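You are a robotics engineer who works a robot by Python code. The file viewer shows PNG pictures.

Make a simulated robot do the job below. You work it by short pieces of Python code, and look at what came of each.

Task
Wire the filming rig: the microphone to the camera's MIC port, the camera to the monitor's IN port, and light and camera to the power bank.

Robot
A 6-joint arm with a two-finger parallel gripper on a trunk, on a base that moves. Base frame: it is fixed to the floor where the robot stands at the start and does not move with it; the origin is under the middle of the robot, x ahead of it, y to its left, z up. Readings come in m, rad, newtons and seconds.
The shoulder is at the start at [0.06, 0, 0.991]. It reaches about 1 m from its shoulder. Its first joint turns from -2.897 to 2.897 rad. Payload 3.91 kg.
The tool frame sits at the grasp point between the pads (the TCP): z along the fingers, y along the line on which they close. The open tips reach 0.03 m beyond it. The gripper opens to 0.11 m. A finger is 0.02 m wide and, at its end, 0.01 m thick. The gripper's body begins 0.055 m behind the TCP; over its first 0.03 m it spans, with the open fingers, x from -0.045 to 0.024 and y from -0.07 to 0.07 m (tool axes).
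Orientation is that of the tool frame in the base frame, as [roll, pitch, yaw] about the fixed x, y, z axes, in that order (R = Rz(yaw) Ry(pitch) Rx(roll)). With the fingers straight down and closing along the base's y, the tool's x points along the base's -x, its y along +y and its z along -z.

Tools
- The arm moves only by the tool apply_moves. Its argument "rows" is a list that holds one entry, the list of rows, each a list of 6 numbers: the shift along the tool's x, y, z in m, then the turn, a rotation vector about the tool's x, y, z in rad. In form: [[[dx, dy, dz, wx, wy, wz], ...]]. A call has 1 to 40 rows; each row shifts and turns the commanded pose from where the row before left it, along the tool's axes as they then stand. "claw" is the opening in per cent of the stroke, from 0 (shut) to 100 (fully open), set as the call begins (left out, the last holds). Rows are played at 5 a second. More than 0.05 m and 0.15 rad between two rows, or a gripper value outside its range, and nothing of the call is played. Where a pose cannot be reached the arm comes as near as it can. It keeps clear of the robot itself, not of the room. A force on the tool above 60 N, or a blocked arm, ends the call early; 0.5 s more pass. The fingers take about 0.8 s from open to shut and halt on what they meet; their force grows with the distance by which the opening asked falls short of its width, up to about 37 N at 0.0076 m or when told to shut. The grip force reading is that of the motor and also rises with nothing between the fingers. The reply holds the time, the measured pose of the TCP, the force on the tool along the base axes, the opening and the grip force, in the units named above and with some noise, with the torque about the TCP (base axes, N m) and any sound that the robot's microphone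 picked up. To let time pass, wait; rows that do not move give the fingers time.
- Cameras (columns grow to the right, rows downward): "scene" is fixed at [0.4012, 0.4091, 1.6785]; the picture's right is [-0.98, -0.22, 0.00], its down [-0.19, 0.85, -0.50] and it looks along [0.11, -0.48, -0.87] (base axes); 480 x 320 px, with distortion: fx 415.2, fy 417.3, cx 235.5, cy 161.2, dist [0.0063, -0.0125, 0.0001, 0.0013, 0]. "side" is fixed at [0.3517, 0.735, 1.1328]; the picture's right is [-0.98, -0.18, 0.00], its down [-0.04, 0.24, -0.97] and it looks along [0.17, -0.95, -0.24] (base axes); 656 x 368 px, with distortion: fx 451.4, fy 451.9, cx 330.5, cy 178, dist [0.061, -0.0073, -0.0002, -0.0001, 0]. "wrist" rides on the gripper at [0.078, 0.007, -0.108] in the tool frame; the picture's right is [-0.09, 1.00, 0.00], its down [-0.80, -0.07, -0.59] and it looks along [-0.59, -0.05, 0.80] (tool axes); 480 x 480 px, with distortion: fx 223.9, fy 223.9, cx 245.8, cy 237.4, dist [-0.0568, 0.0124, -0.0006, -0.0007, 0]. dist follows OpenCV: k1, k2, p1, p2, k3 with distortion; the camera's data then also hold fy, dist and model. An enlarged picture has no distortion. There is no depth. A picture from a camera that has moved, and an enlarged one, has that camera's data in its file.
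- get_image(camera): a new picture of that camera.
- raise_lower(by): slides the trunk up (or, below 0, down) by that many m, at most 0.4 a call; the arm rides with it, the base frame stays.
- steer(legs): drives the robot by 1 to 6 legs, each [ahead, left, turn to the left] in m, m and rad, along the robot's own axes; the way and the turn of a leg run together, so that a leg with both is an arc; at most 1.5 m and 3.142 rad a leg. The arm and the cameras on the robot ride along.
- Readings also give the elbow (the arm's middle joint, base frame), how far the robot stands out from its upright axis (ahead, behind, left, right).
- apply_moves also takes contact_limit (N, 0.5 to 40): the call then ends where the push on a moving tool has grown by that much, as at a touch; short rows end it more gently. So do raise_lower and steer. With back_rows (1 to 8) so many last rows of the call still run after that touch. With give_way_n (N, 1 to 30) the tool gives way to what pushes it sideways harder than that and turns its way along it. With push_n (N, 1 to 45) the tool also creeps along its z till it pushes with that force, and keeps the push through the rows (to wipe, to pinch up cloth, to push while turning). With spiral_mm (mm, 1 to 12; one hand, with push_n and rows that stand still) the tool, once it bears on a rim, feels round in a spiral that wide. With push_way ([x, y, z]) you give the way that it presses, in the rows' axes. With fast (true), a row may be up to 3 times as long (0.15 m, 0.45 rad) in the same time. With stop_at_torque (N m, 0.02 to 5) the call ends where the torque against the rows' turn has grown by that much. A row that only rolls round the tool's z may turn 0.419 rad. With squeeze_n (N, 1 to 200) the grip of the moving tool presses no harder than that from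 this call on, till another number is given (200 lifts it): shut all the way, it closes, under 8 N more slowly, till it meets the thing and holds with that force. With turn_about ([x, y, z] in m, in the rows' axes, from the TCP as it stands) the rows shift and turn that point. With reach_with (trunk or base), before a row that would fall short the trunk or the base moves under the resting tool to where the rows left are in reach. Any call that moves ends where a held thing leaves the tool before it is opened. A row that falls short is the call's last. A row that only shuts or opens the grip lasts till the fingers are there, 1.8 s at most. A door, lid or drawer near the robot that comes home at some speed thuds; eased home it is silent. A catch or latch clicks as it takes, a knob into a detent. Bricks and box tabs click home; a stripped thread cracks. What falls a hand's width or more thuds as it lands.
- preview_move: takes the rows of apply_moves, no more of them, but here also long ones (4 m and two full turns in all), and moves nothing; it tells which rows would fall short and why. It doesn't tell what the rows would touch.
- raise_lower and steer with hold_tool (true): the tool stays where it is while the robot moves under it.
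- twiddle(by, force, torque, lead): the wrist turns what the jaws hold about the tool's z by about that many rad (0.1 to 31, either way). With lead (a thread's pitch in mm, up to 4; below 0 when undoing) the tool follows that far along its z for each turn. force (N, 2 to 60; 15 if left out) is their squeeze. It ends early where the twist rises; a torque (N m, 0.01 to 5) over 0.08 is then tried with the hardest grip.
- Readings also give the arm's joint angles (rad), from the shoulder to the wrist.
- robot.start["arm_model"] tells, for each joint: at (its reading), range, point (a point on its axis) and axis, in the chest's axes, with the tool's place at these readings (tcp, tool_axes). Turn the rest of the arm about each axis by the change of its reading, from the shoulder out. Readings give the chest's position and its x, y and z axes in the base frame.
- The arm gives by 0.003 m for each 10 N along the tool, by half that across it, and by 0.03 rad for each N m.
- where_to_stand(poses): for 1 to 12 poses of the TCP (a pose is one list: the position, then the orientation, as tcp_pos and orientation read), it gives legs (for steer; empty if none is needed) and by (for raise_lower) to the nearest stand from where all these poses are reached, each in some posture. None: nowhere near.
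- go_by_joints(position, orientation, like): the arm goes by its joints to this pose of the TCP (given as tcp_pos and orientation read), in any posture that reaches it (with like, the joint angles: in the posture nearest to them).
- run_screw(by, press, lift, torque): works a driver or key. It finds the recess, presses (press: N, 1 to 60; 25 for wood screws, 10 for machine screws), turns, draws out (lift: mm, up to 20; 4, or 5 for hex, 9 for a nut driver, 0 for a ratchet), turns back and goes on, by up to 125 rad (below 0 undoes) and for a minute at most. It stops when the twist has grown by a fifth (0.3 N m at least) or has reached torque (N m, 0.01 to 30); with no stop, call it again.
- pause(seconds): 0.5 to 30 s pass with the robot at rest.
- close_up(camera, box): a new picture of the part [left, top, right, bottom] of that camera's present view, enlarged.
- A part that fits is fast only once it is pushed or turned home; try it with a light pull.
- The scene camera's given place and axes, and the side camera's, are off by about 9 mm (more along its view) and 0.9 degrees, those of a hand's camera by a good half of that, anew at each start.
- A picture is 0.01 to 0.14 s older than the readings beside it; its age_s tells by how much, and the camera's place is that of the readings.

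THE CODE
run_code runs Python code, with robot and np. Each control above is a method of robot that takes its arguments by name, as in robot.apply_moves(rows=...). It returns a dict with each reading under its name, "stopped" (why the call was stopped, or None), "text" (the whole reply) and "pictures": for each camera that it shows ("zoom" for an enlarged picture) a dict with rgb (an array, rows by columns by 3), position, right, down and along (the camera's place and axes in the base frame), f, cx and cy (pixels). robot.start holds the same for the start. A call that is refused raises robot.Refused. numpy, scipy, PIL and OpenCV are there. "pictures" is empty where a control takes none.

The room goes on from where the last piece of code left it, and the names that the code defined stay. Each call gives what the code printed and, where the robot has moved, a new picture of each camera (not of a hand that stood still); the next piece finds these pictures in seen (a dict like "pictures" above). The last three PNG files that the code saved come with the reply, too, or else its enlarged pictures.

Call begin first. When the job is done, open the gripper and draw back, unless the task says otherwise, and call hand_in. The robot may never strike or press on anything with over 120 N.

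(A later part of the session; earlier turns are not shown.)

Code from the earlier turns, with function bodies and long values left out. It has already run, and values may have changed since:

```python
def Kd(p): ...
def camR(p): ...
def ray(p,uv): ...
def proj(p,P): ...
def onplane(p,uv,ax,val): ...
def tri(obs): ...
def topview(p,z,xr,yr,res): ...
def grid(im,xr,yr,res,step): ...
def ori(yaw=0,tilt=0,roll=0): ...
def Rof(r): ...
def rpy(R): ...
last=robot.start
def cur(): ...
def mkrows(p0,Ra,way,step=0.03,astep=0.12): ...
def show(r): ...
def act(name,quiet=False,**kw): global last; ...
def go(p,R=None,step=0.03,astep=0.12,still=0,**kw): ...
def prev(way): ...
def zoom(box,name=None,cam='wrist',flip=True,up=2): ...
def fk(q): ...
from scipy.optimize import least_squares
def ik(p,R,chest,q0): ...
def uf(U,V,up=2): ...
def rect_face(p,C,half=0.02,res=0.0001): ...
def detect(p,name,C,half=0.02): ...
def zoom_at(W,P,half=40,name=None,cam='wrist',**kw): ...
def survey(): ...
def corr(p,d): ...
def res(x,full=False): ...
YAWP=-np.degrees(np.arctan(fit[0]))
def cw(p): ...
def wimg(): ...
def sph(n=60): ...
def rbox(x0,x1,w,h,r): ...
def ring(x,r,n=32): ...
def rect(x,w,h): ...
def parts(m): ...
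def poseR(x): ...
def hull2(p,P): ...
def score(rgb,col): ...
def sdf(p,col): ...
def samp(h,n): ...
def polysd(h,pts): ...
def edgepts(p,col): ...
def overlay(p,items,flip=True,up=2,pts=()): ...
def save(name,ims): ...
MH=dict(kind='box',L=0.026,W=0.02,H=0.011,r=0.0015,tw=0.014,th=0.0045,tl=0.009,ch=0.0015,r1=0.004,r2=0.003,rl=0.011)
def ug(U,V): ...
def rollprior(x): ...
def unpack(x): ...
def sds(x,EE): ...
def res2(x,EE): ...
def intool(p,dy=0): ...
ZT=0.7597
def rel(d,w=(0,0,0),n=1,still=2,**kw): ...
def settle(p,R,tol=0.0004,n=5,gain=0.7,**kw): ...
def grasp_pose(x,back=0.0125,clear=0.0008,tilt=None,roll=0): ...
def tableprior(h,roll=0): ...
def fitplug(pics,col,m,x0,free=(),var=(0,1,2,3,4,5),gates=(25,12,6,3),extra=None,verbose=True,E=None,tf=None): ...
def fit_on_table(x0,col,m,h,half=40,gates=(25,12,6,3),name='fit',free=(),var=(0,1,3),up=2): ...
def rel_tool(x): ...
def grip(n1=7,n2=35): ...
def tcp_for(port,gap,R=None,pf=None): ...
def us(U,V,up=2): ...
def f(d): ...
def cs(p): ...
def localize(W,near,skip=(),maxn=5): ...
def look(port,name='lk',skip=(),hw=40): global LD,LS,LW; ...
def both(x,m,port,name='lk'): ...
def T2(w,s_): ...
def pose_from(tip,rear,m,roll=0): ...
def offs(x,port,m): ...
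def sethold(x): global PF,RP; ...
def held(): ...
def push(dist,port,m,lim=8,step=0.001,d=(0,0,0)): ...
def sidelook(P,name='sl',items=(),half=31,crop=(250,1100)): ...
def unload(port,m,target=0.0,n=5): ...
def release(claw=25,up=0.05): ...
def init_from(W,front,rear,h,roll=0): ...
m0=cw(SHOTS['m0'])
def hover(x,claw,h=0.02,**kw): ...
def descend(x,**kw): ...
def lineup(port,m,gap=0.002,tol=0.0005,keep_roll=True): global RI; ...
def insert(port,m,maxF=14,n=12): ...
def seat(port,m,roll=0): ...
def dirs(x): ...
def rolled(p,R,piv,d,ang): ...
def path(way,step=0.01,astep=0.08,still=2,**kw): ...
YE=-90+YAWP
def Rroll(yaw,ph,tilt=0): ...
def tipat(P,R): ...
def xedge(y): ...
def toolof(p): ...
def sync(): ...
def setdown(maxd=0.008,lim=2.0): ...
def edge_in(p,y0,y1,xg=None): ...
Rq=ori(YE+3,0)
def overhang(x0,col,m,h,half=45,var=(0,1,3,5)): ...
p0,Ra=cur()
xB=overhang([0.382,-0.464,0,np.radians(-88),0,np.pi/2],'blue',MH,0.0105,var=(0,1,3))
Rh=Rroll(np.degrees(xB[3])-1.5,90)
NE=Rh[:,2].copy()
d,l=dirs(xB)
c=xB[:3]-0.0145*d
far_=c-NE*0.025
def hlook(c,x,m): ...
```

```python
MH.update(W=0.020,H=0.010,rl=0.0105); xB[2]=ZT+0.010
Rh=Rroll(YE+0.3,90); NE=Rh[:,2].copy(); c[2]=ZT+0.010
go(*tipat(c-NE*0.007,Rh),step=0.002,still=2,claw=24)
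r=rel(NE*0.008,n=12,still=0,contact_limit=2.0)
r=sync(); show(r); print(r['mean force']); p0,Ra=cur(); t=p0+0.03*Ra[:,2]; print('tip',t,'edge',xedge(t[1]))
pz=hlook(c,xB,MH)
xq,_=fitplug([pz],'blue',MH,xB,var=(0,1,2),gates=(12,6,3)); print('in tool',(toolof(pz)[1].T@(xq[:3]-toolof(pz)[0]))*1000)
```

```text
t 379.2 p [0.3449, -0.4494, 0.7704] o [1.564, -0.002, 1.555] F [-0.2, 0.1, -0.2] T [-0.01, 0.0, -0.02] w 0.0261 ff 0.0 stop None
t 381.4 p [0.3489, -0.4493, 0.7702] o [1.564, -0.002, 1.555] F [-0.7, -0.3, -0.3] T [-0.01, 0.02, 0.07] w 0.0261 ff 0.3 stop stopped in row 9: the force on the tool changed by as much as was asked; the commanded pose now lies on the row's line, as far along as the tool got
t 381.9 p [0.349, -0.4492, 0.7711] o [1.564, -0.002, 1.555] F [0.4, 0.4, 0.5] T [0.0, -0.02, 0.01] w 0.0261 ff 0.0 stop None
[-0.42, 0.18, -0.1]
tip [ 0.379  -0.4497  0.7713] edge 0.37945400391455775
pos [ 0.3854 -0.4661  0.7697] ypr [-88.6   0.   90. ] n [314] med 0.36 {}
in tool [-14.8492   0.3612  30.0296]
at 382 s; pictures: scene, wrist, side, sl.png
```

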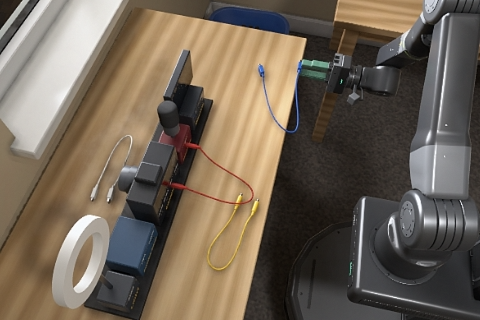

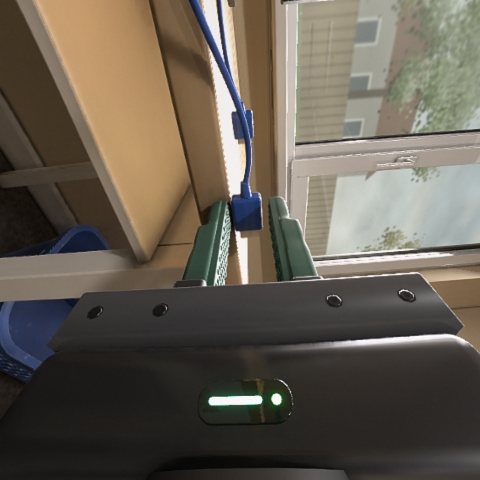

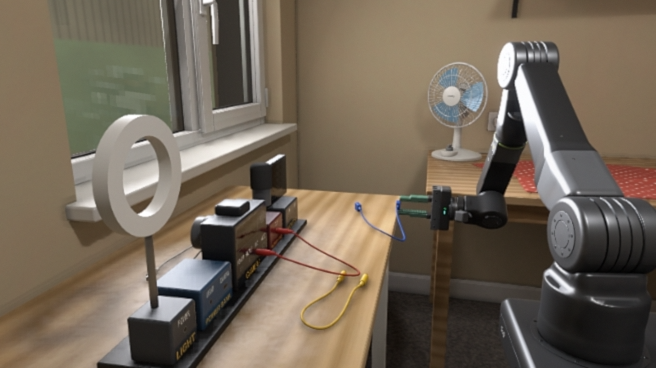

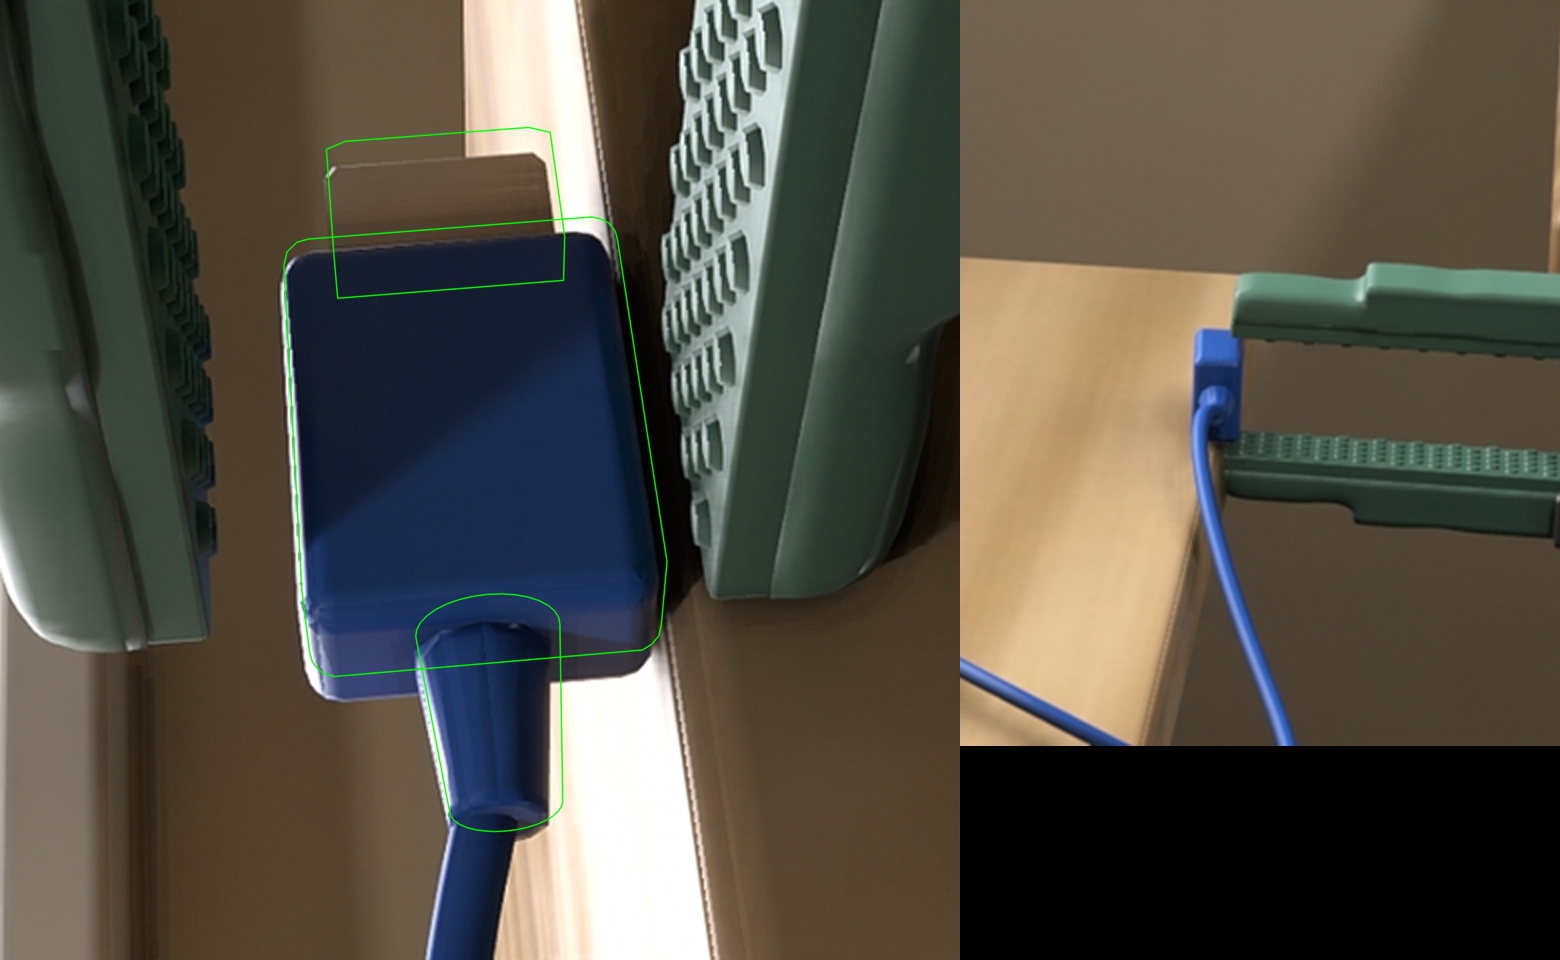

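```python
for i in range(4):
    p0,Ra=cur(); t=p0+0.03*Ra[:,2]; ez=0.7702-t[2]; ex=xedge(t[1])-0.0002-t[0]
    print(ez,ex)
    if abs(ez)<0.0004 and ex<0.0006: break
    rel([max(ex,0)*0.6,0,ez*0.6],still=3,quiet=True)
show(last)
act('apply_moves',rows=[[[0.]*6]*3],claw=0,squeeze_n=4); sync(); print(last['mean force'])
pz=hlook(c,xB,MH)
```

```text
-0.0011038878264605367 0.0002584458986943927
0.0006961121735394871 -0.0004621941013056019
0.0005261125609679063 -0.0005600902498659188
0.0004261125609679173 -0.0005575102498659446
t 385.9 p [0.3493, -0.4483, 0.7706] o [1.565, -0.004, 1.555] F [-3.0, 0.0, -2.8] T [0.0, 0.11, -0.01] w 0.0264 ff 0.7 stop None
t 389.0 p [0.3493, -0.4481, 0.7711] o [1.571, 0.001, 1.556] F [-3.6, -0.5, 0.3] T [0.0, 0.04, -0.07] w 0.0198 ff 4.7 stop None
[-2.39, -0.49, -0.13]
at 390 s; pictures: scene, wrist, side, sl.png
```

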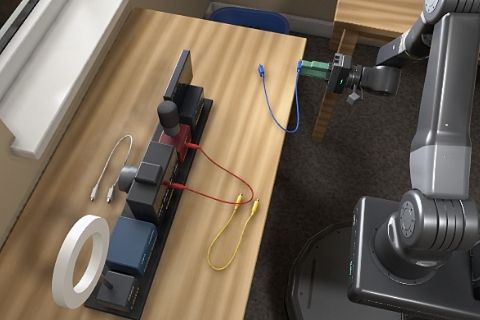

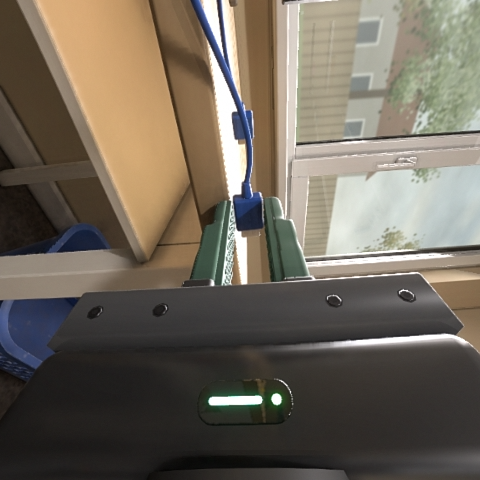

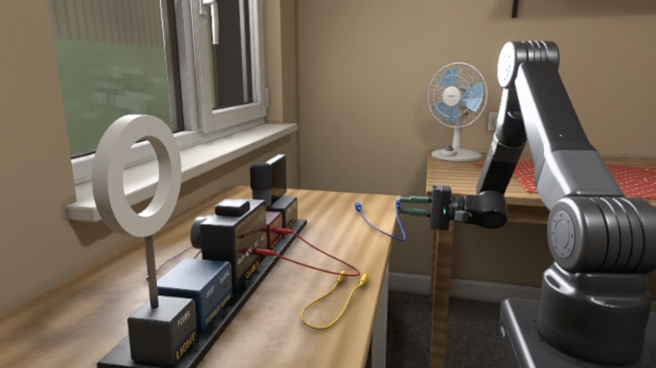

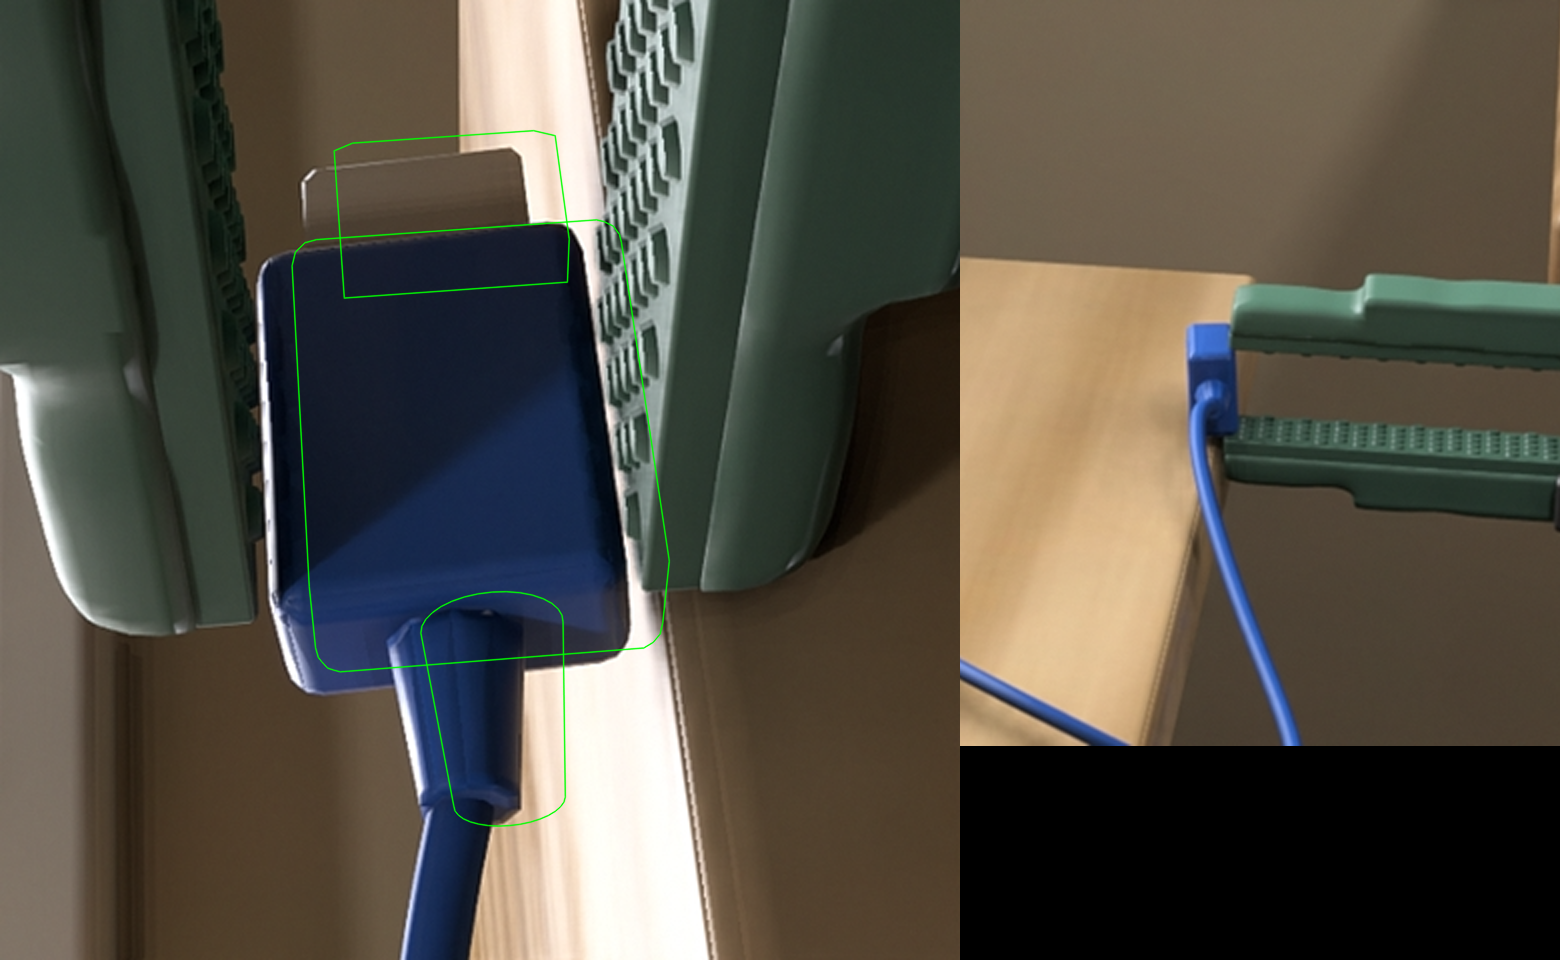

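```python
p0,Ra=cur(); t=p0+0.03*Ra[:,2]
path([tipat(t+[-0.001,0,0.002],Ra),tipat(t+[-0.001,0,0.018],Ra),tipat(t+[0.03,0,0.022],Ra),tipat(t+[0.04,0,0.022],Rroll(YE,60)),tipat(t+[0.045,0,0.018],Rroll(YE,30)),tipat(t+[0.045,0,0.012],Rroll(YE,0))],step=0.006,astep=0.1,squeeze_n=6)
sync(); p0,Ra=cur(); c=p0+0.033*Ra[:,2]
W=wimg(); pz=cw(zoom_at(cw(W),c,40))
a=sidelook(c,None,half=31,crop=(300,1000)); save('sl',[pz['rgb'][::-1,::-1],a])
```

```text
t 396.2 p [0.4257, -0.4493, 0.8138] o [3.137, 0.0, 1.543] F [-0.2, 0.6, -0.2] T [0.02, 0.02, -0.01] w 0.0199 ff 4.1 stop None
at 397 s; pictures: scene, wrist, side, sl.png
```

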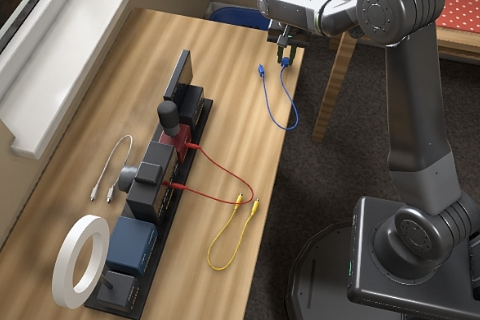

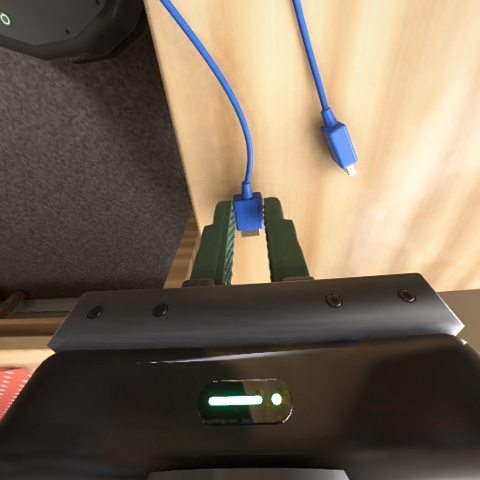

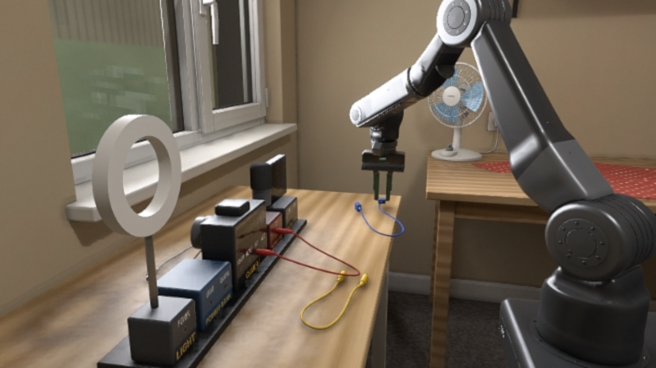

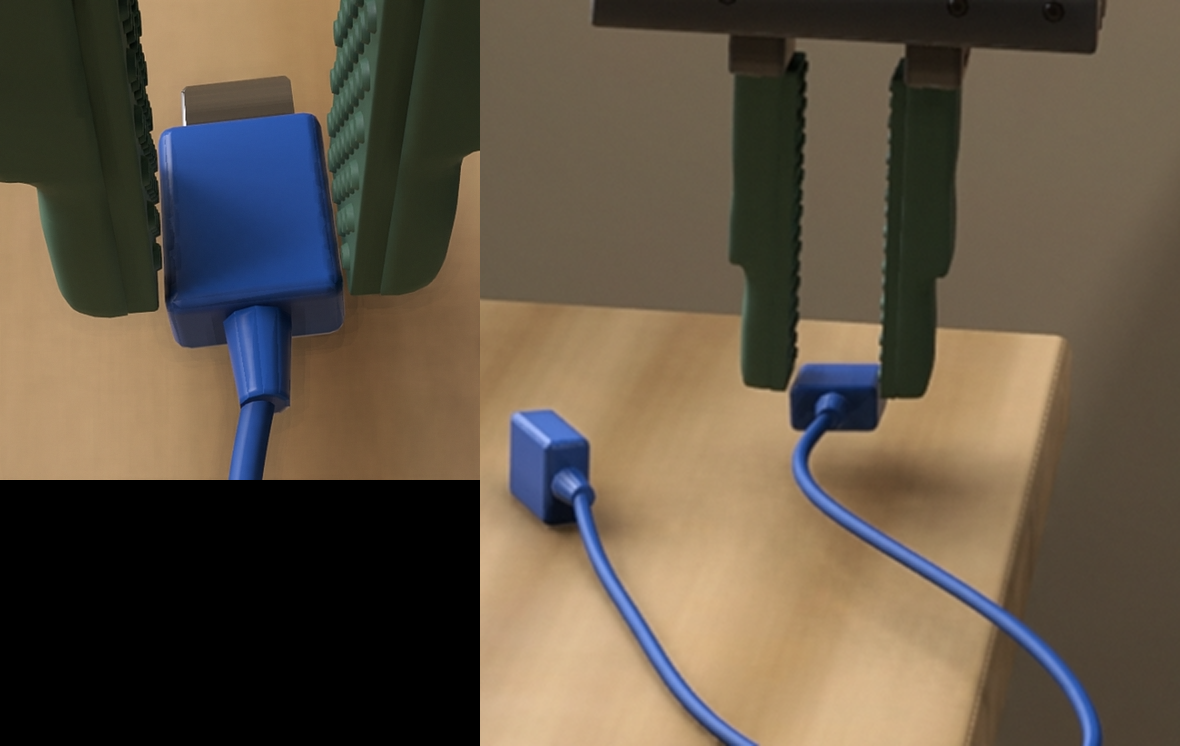

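```python
rel([0,0,-0.012],n=4,still=1,contact_limit=3)
for i in range(5):
    r=rel([0,0,-0.003],n=4,still=0,contact_limit=10,quiet=True); r2=sync(); print(r2['tcp_pos'],r2['mean force'],r2['width'],r2['finger_force'],(r['stopped'] or '')[:15])
    if r2['tcp_pos'][2]<0.7935 or r2['mean force'][2]>14: break
p0,Ra=cur(); c=p0+0.03*Ra[:,2]
W=wimg(); pz=cw(zoom_at(cw(W),c,40))
a=sidelook(c,None,half=31,crop=(300,1000)); save('sl',[pz['rgb'][::-1,::-1],a])
```

```text
t 397.9 p [0.4251, -0.4505, 0.8007] o [3.137, 0.0, 1.543] F [0.2, 0.5, -0.3] T [-0.01, 0.01, -0.01] w 0.0199 ff 5.1 stop None
[0.4254, -0.4492, 0.7997] [-1.5, 0.14, 1.91] 0.0199 4.8 
[0.4252, -0.449, 0.7986] [0.72, 0.11, 4.72] 0.0199 4.8 
[0.4266, -0.4487, 0.7951] [1.13, -0.1, 5.98] 0.0194 5.5 
[0.4242, -0.4492, 0.7919] [0.83, -0.12, 5.44] 0.0194 4.9
at 404 s; pictures: scene, wrist, side, sl.png
```

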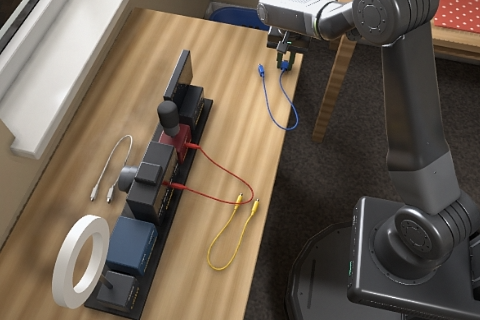

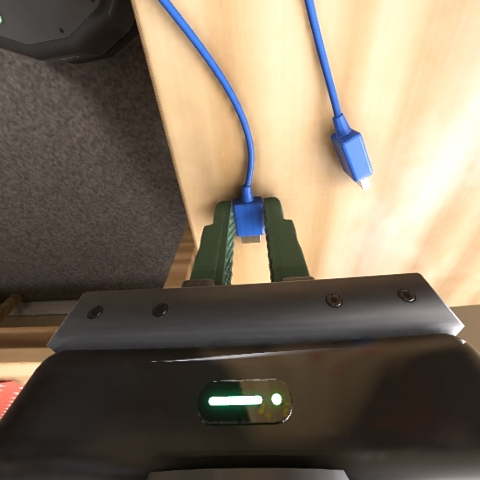

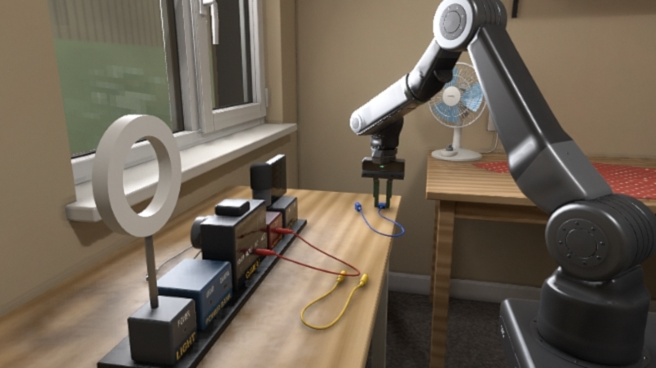

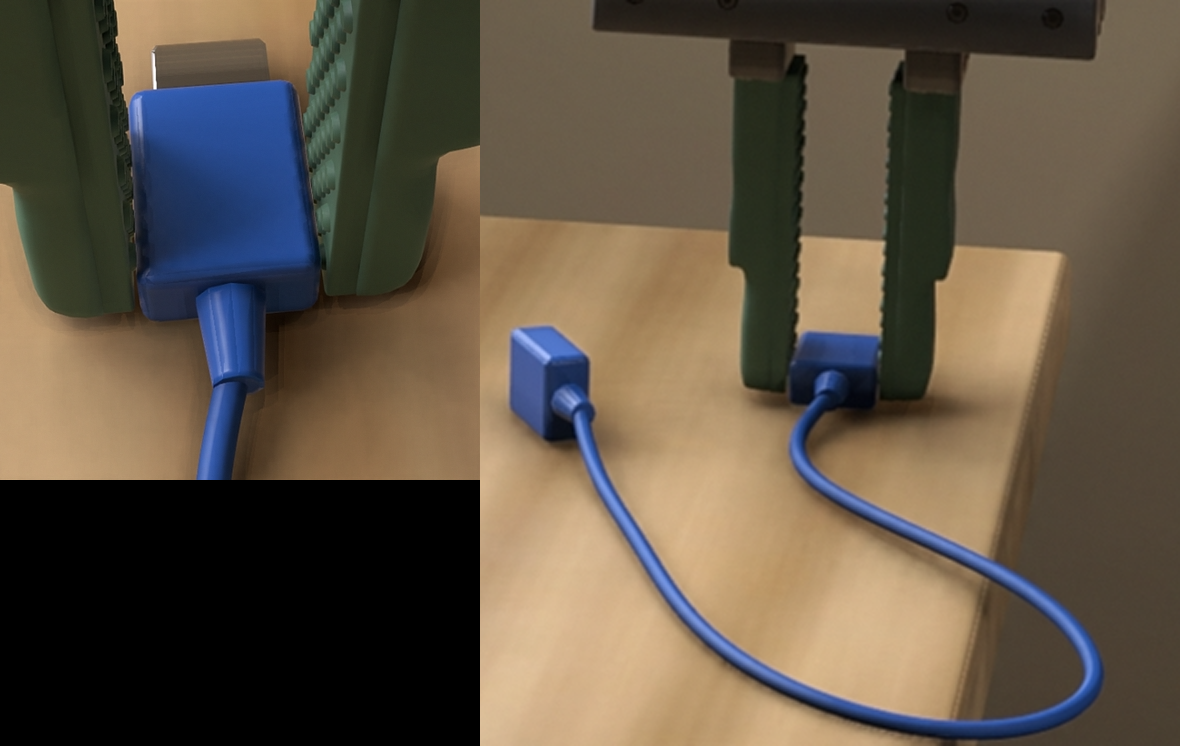

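```python
act('apply_moves',rows=[[[0.]*6]*3],claw=0,squeeze_n=35)
rel([0,0,0.012],n=3,still=1)
print(onplane(m0,uf(90,205),2,0.8317),onplane(m0,uf(800,168),2,0.8317))
ps=cs(zoom([230,135,340,197],'sd',cam='side'))
pc=zoom([130,35,235,105],'sc',cam='scene')
```

```text
t 404.8 p [0.4244, -0.4498, 0.7921] o [3.135, 0.0, 1.544] F [1.4, 0.4, 6.2] T [0.0, -0.04, 0.04] w 0.0186 ff 34.7 stop None
t 405.7 p [0.4244, -0.4506, 0.8033] o [3.135, 0.001, 1.544] F [0.3, -0.1, -0.8] T [0.02, 0.02, -0.02] w 0.0186 ff 34.8 stop None
[ 0.6563 -0.1774  0.8317] [ 0.6528 -0.2745  0.8317]
at 406 s; pictures: scene, wrist, side, sd.png, sc.png
```

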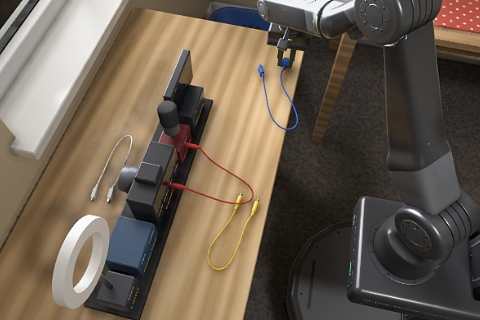

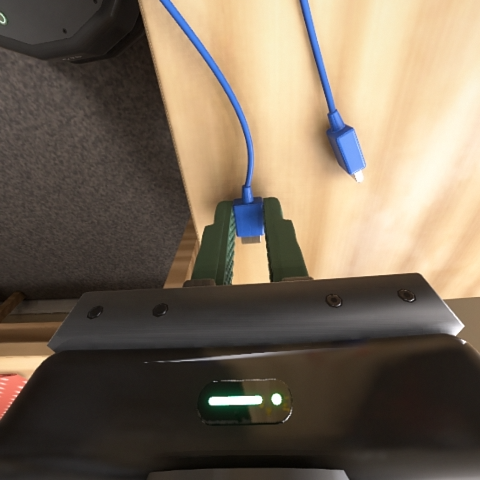

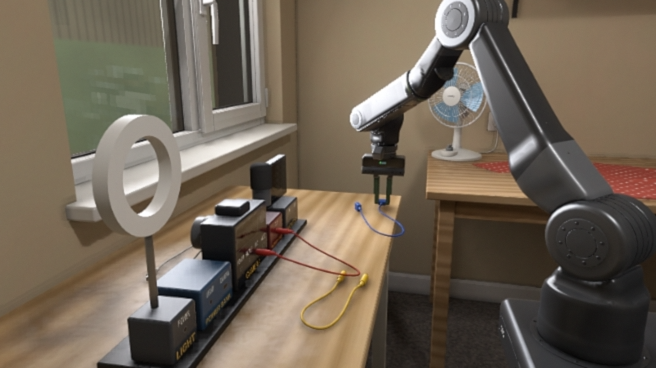

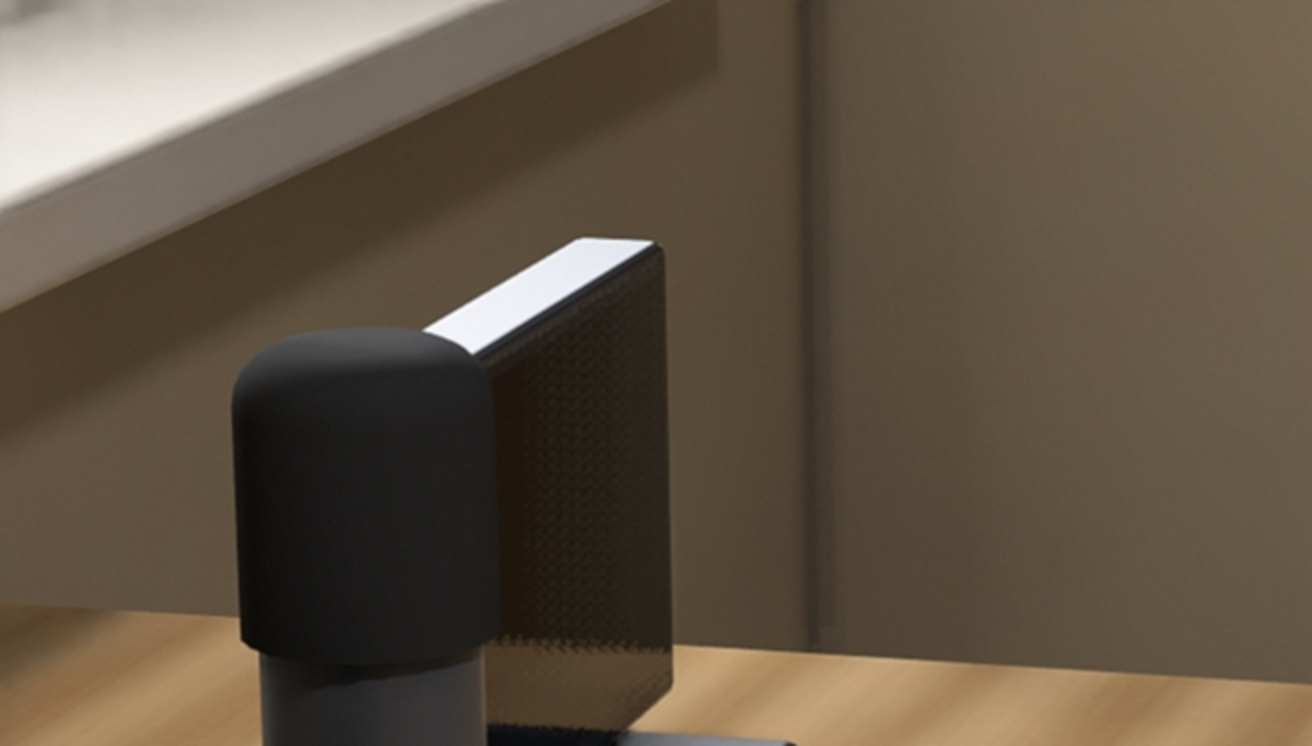

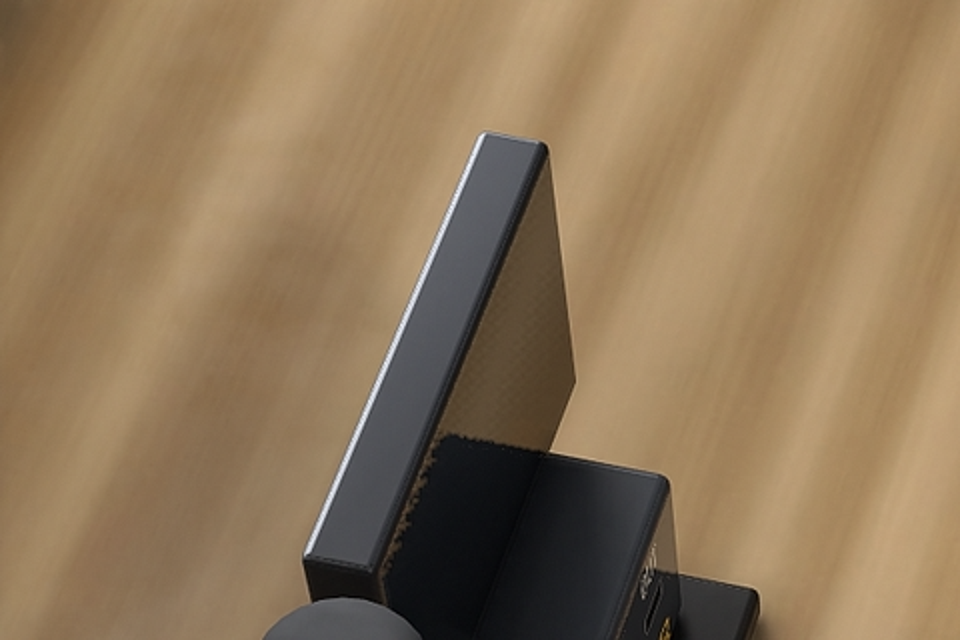

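```python
PF=np.array([-0.0145,0,0.0275]); RP=ori(0,0).T
path([([0.44,-0.44,0.86],ori(-85,0)),([0.48,-0.42,0.90],ori(-65,0))],step=0.008,astep=0.05,still=3)
a=sidelook([0.47,-0.38,0.82],'sl',half=60,crop=(0,1312))
```

```text
t 409.6 p [0.4797, -0.4184, 0.8989] o [3.141, -0.001, 2.005] F [0.4, -0.5, -0.1] T [-0.01, -0.01, -0.02] w 0.0186 ff 35.2 stop None
at 410 s; pictures: scene, wrist, side, sl.png
```

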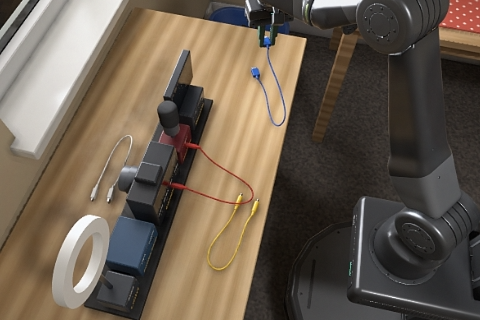

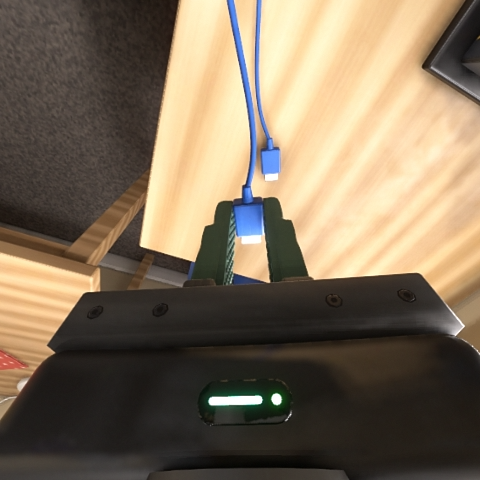

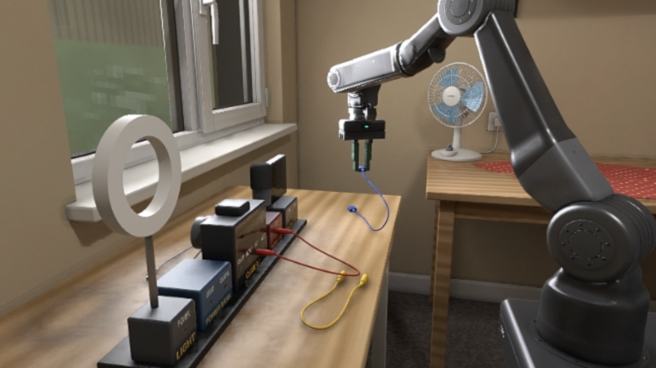

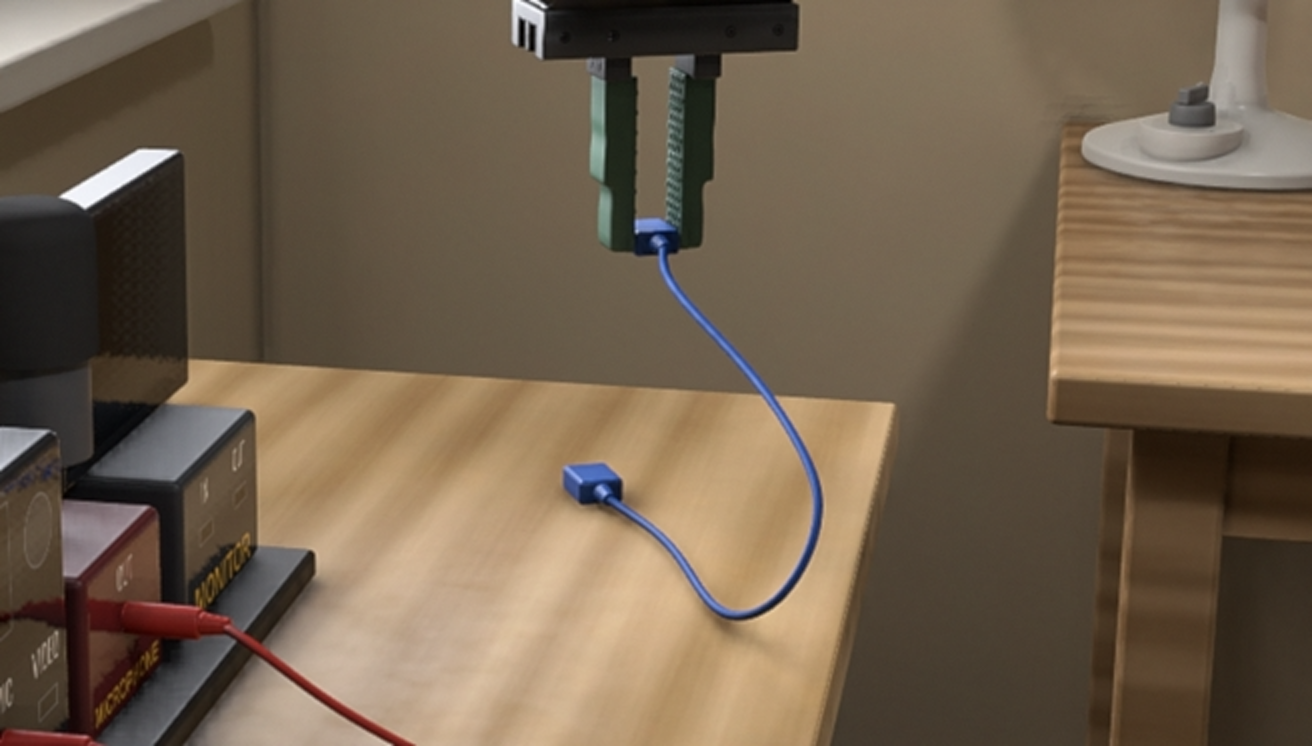

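```python
path([([0.53,-0.33,0.89],ori(-35,0)),([0.55,-0.24,0.86],ori(-5,0)),([0.555,-0.2,0.835],ori(YAWP,0))],step=0.008,astep=0.05,still=3)
a=sidelook([0.5,-0.3,0.80],'sl',half=60,crop=(0,1312))
```

```text
t 416.7 p [0.5564, -0.2004, 0.8347] o [3.135, -0.006, 3.118] F [0.6, -0.6, 0.4] T [0.0, -0.01, 0.03] w 0.0186 ff 35.6 stop None
at 417 s; pictures: scene, wrist, side, sl.png
```

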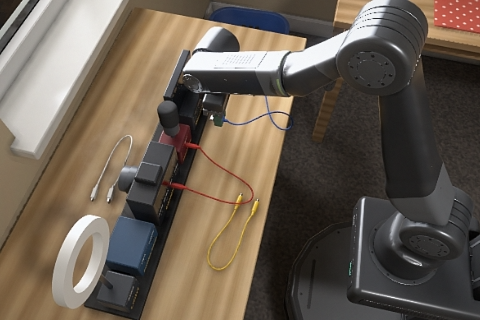

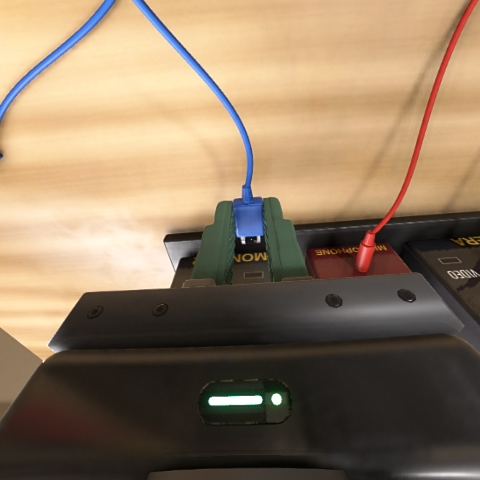

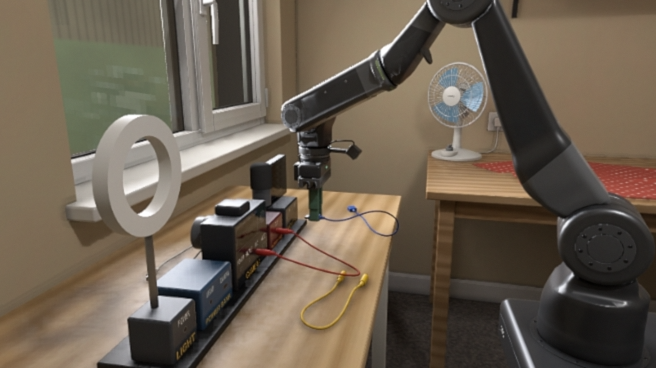

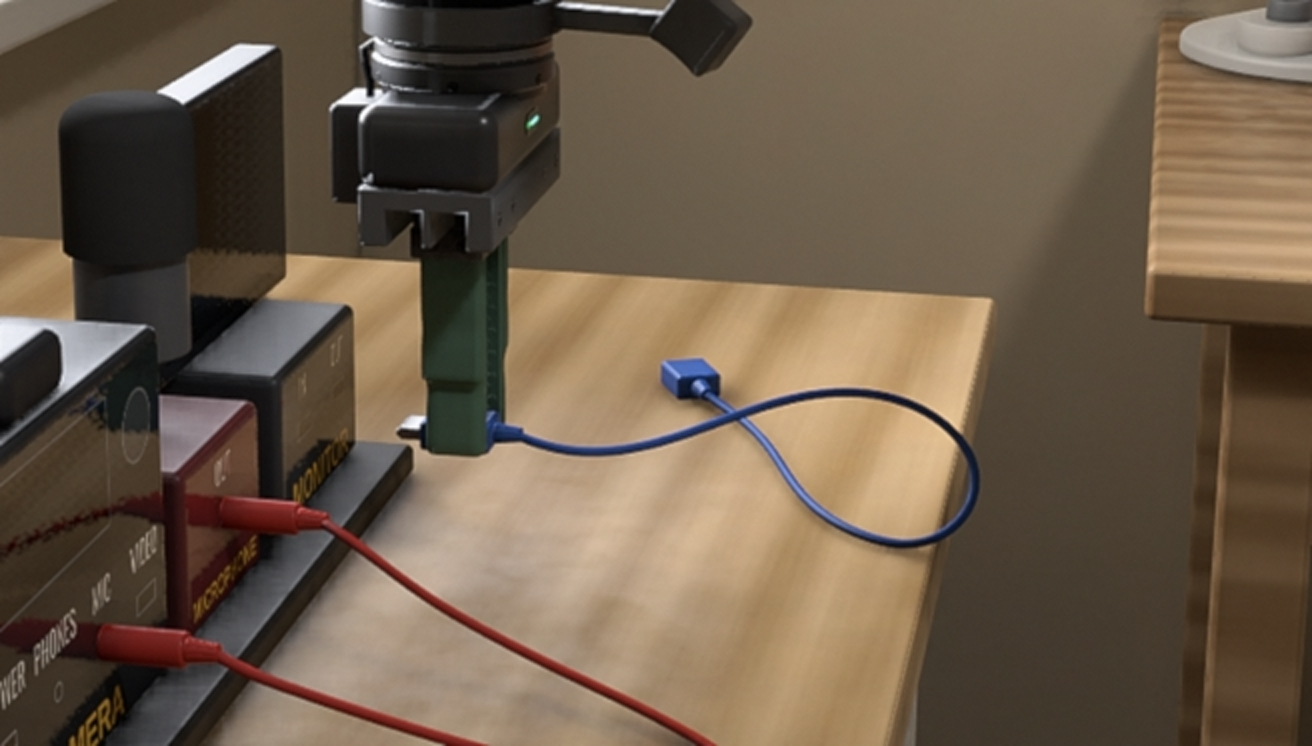

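```python
RI=ori(YAWP,0)
pt=tcp_for('mon_in',0.019)
go(pt,RI,step=0.005,still=2,contact_limit=4); settle(pt,RI,tol=0.0008,n=3); sync()
look('mon_in',skip=('mic','mout'))
def fit_held(col,m,port,gates=(16,8,4,3)):
    x0=held()
    x,_=fitplug([LW,LS],col,m,x0,gates=gates,extra=lambda x,mm:np.r_[(x[:3]-x0[:3])/0.003,(x[3]-x0[3])/0.005,(x[4]-x0[4])/0.05,(x[5]-x0[5])/0.01])
    offs(x,port,m); both(x,m,port); return x
x=fit_held('blue',MH,'mon_in')
```

```text
t 418.5 p [0.582, -0.1987, 0.8318] o [3.14, 0.003, 3.116] F [-0.8, -0.2, 0.1] T [-0.01, -0.01, -0.01] w 0.0186 ff 34.8 stop None
settled 2 err mm [-0.6  1.   0.9] deg [-0.09  0.12  0.07]
loc ['mon_in'] [ 1.1  0.5 -0.  -0.4  0.7 -0. ] res 0.1
pos [ 0.5959 -0.1995  0.8107] ypr [-1.1 -7.9  0.2] n [294, 50] med 0.53 {}
tip gap 10.9 lat 0.98 z 7.42 | yaw 0.4 pitch(down) -7.9 roll 0.2
at 422 s; pictures: scene, wrist, side, lk.png
```

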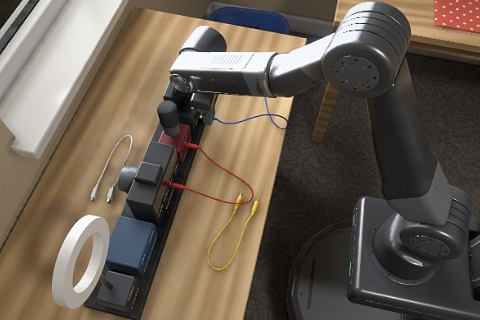

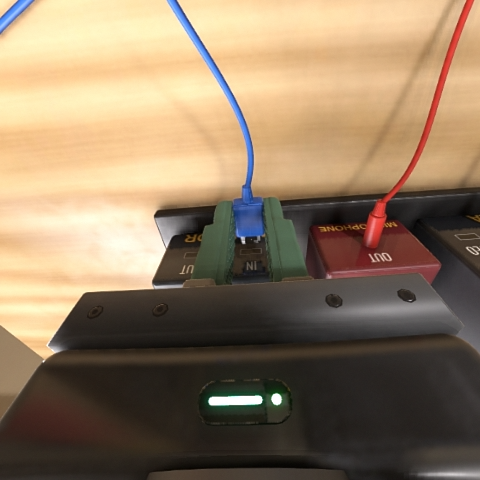

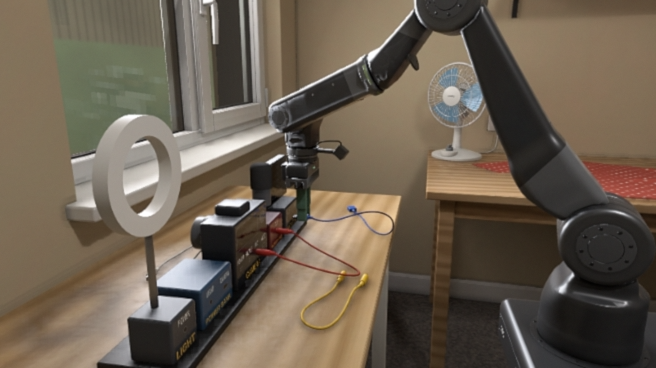

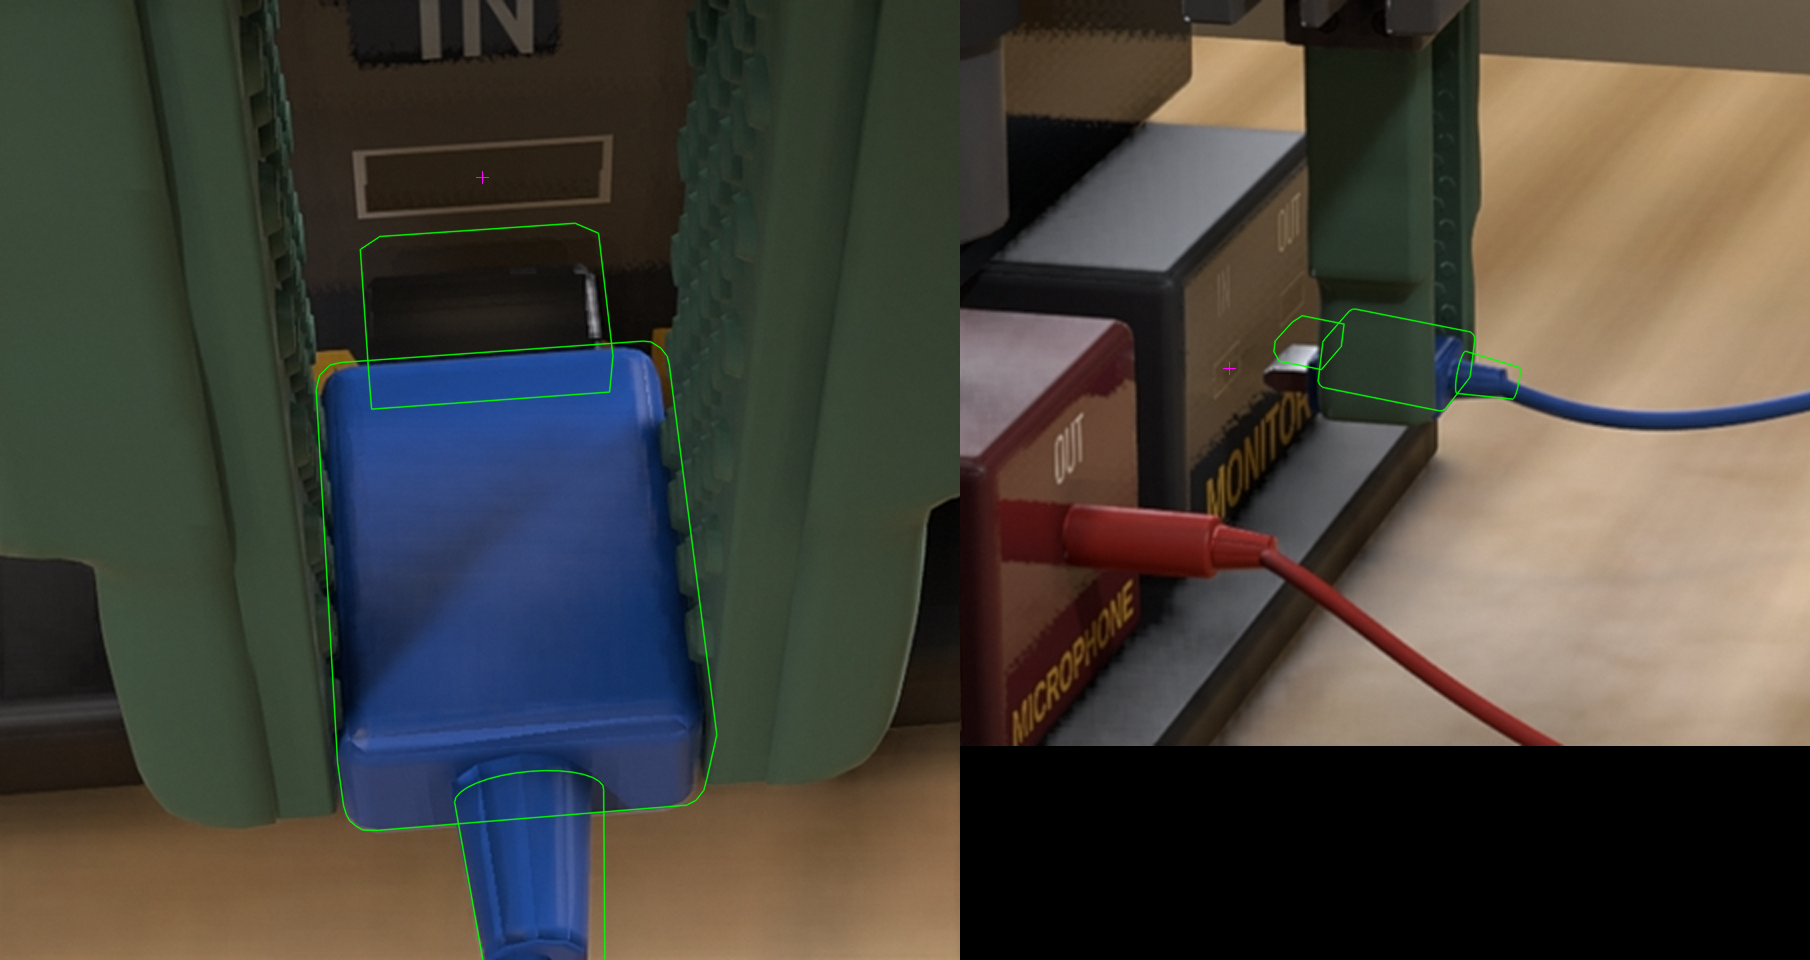

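```python
def fit_pts(m,port,wp,sp,x0=None,sig=(0.004,0.01,0.05,0.01),show_=True):
    x0=held() if x0 is None else x0
    def f(x):
        R=poseR(x); o=[]
        for P,u in wp: o.append((proj(LW,x[:3]+R@np.array(P)/1000)[0]-uf(*u))/2.0)
        for P,u in sp: o.append((proj(LS,x[:3]+R@np.array(P)/1000)[0]-us(u[0]-710,u[1]))/0.8)
        return np.r_[np.concatenate(o),(x[:3]-x0[:3])/sig[0],(x[3:]-x0[3:])/np.array(sig[1:])]
    so=least_squares(f,x0,x_scale=0.001); print('res',so.fun[:-6].round(1)); offs(so.x,port,m)
    if show_: both(so.x,m,port)
    return so.x
x=fit_pts(MH,'mon_in',[((9.7,5.8,1),(378,277)),((9.7,-5.8,1),(578,266)),((-24.5,9.2,4.6),(352,742)),((-24.5,-9.2,4.6),(692,722))],[((9.7,5.8,0),(1264,373)),((-35.5,0,0),(1507,385))])
```

```text
res [-1.7  1.3  1.3  1.4  0.9 -1.3 -0.7 -0.2  0.5  1.9  0.1 -0.9]
tip gap 9.0 lat 0.84 z 1.28 | yaw -0.2 pitch(down) -0.3 roll 0.3
at 422 s; pictures: lk.png
```

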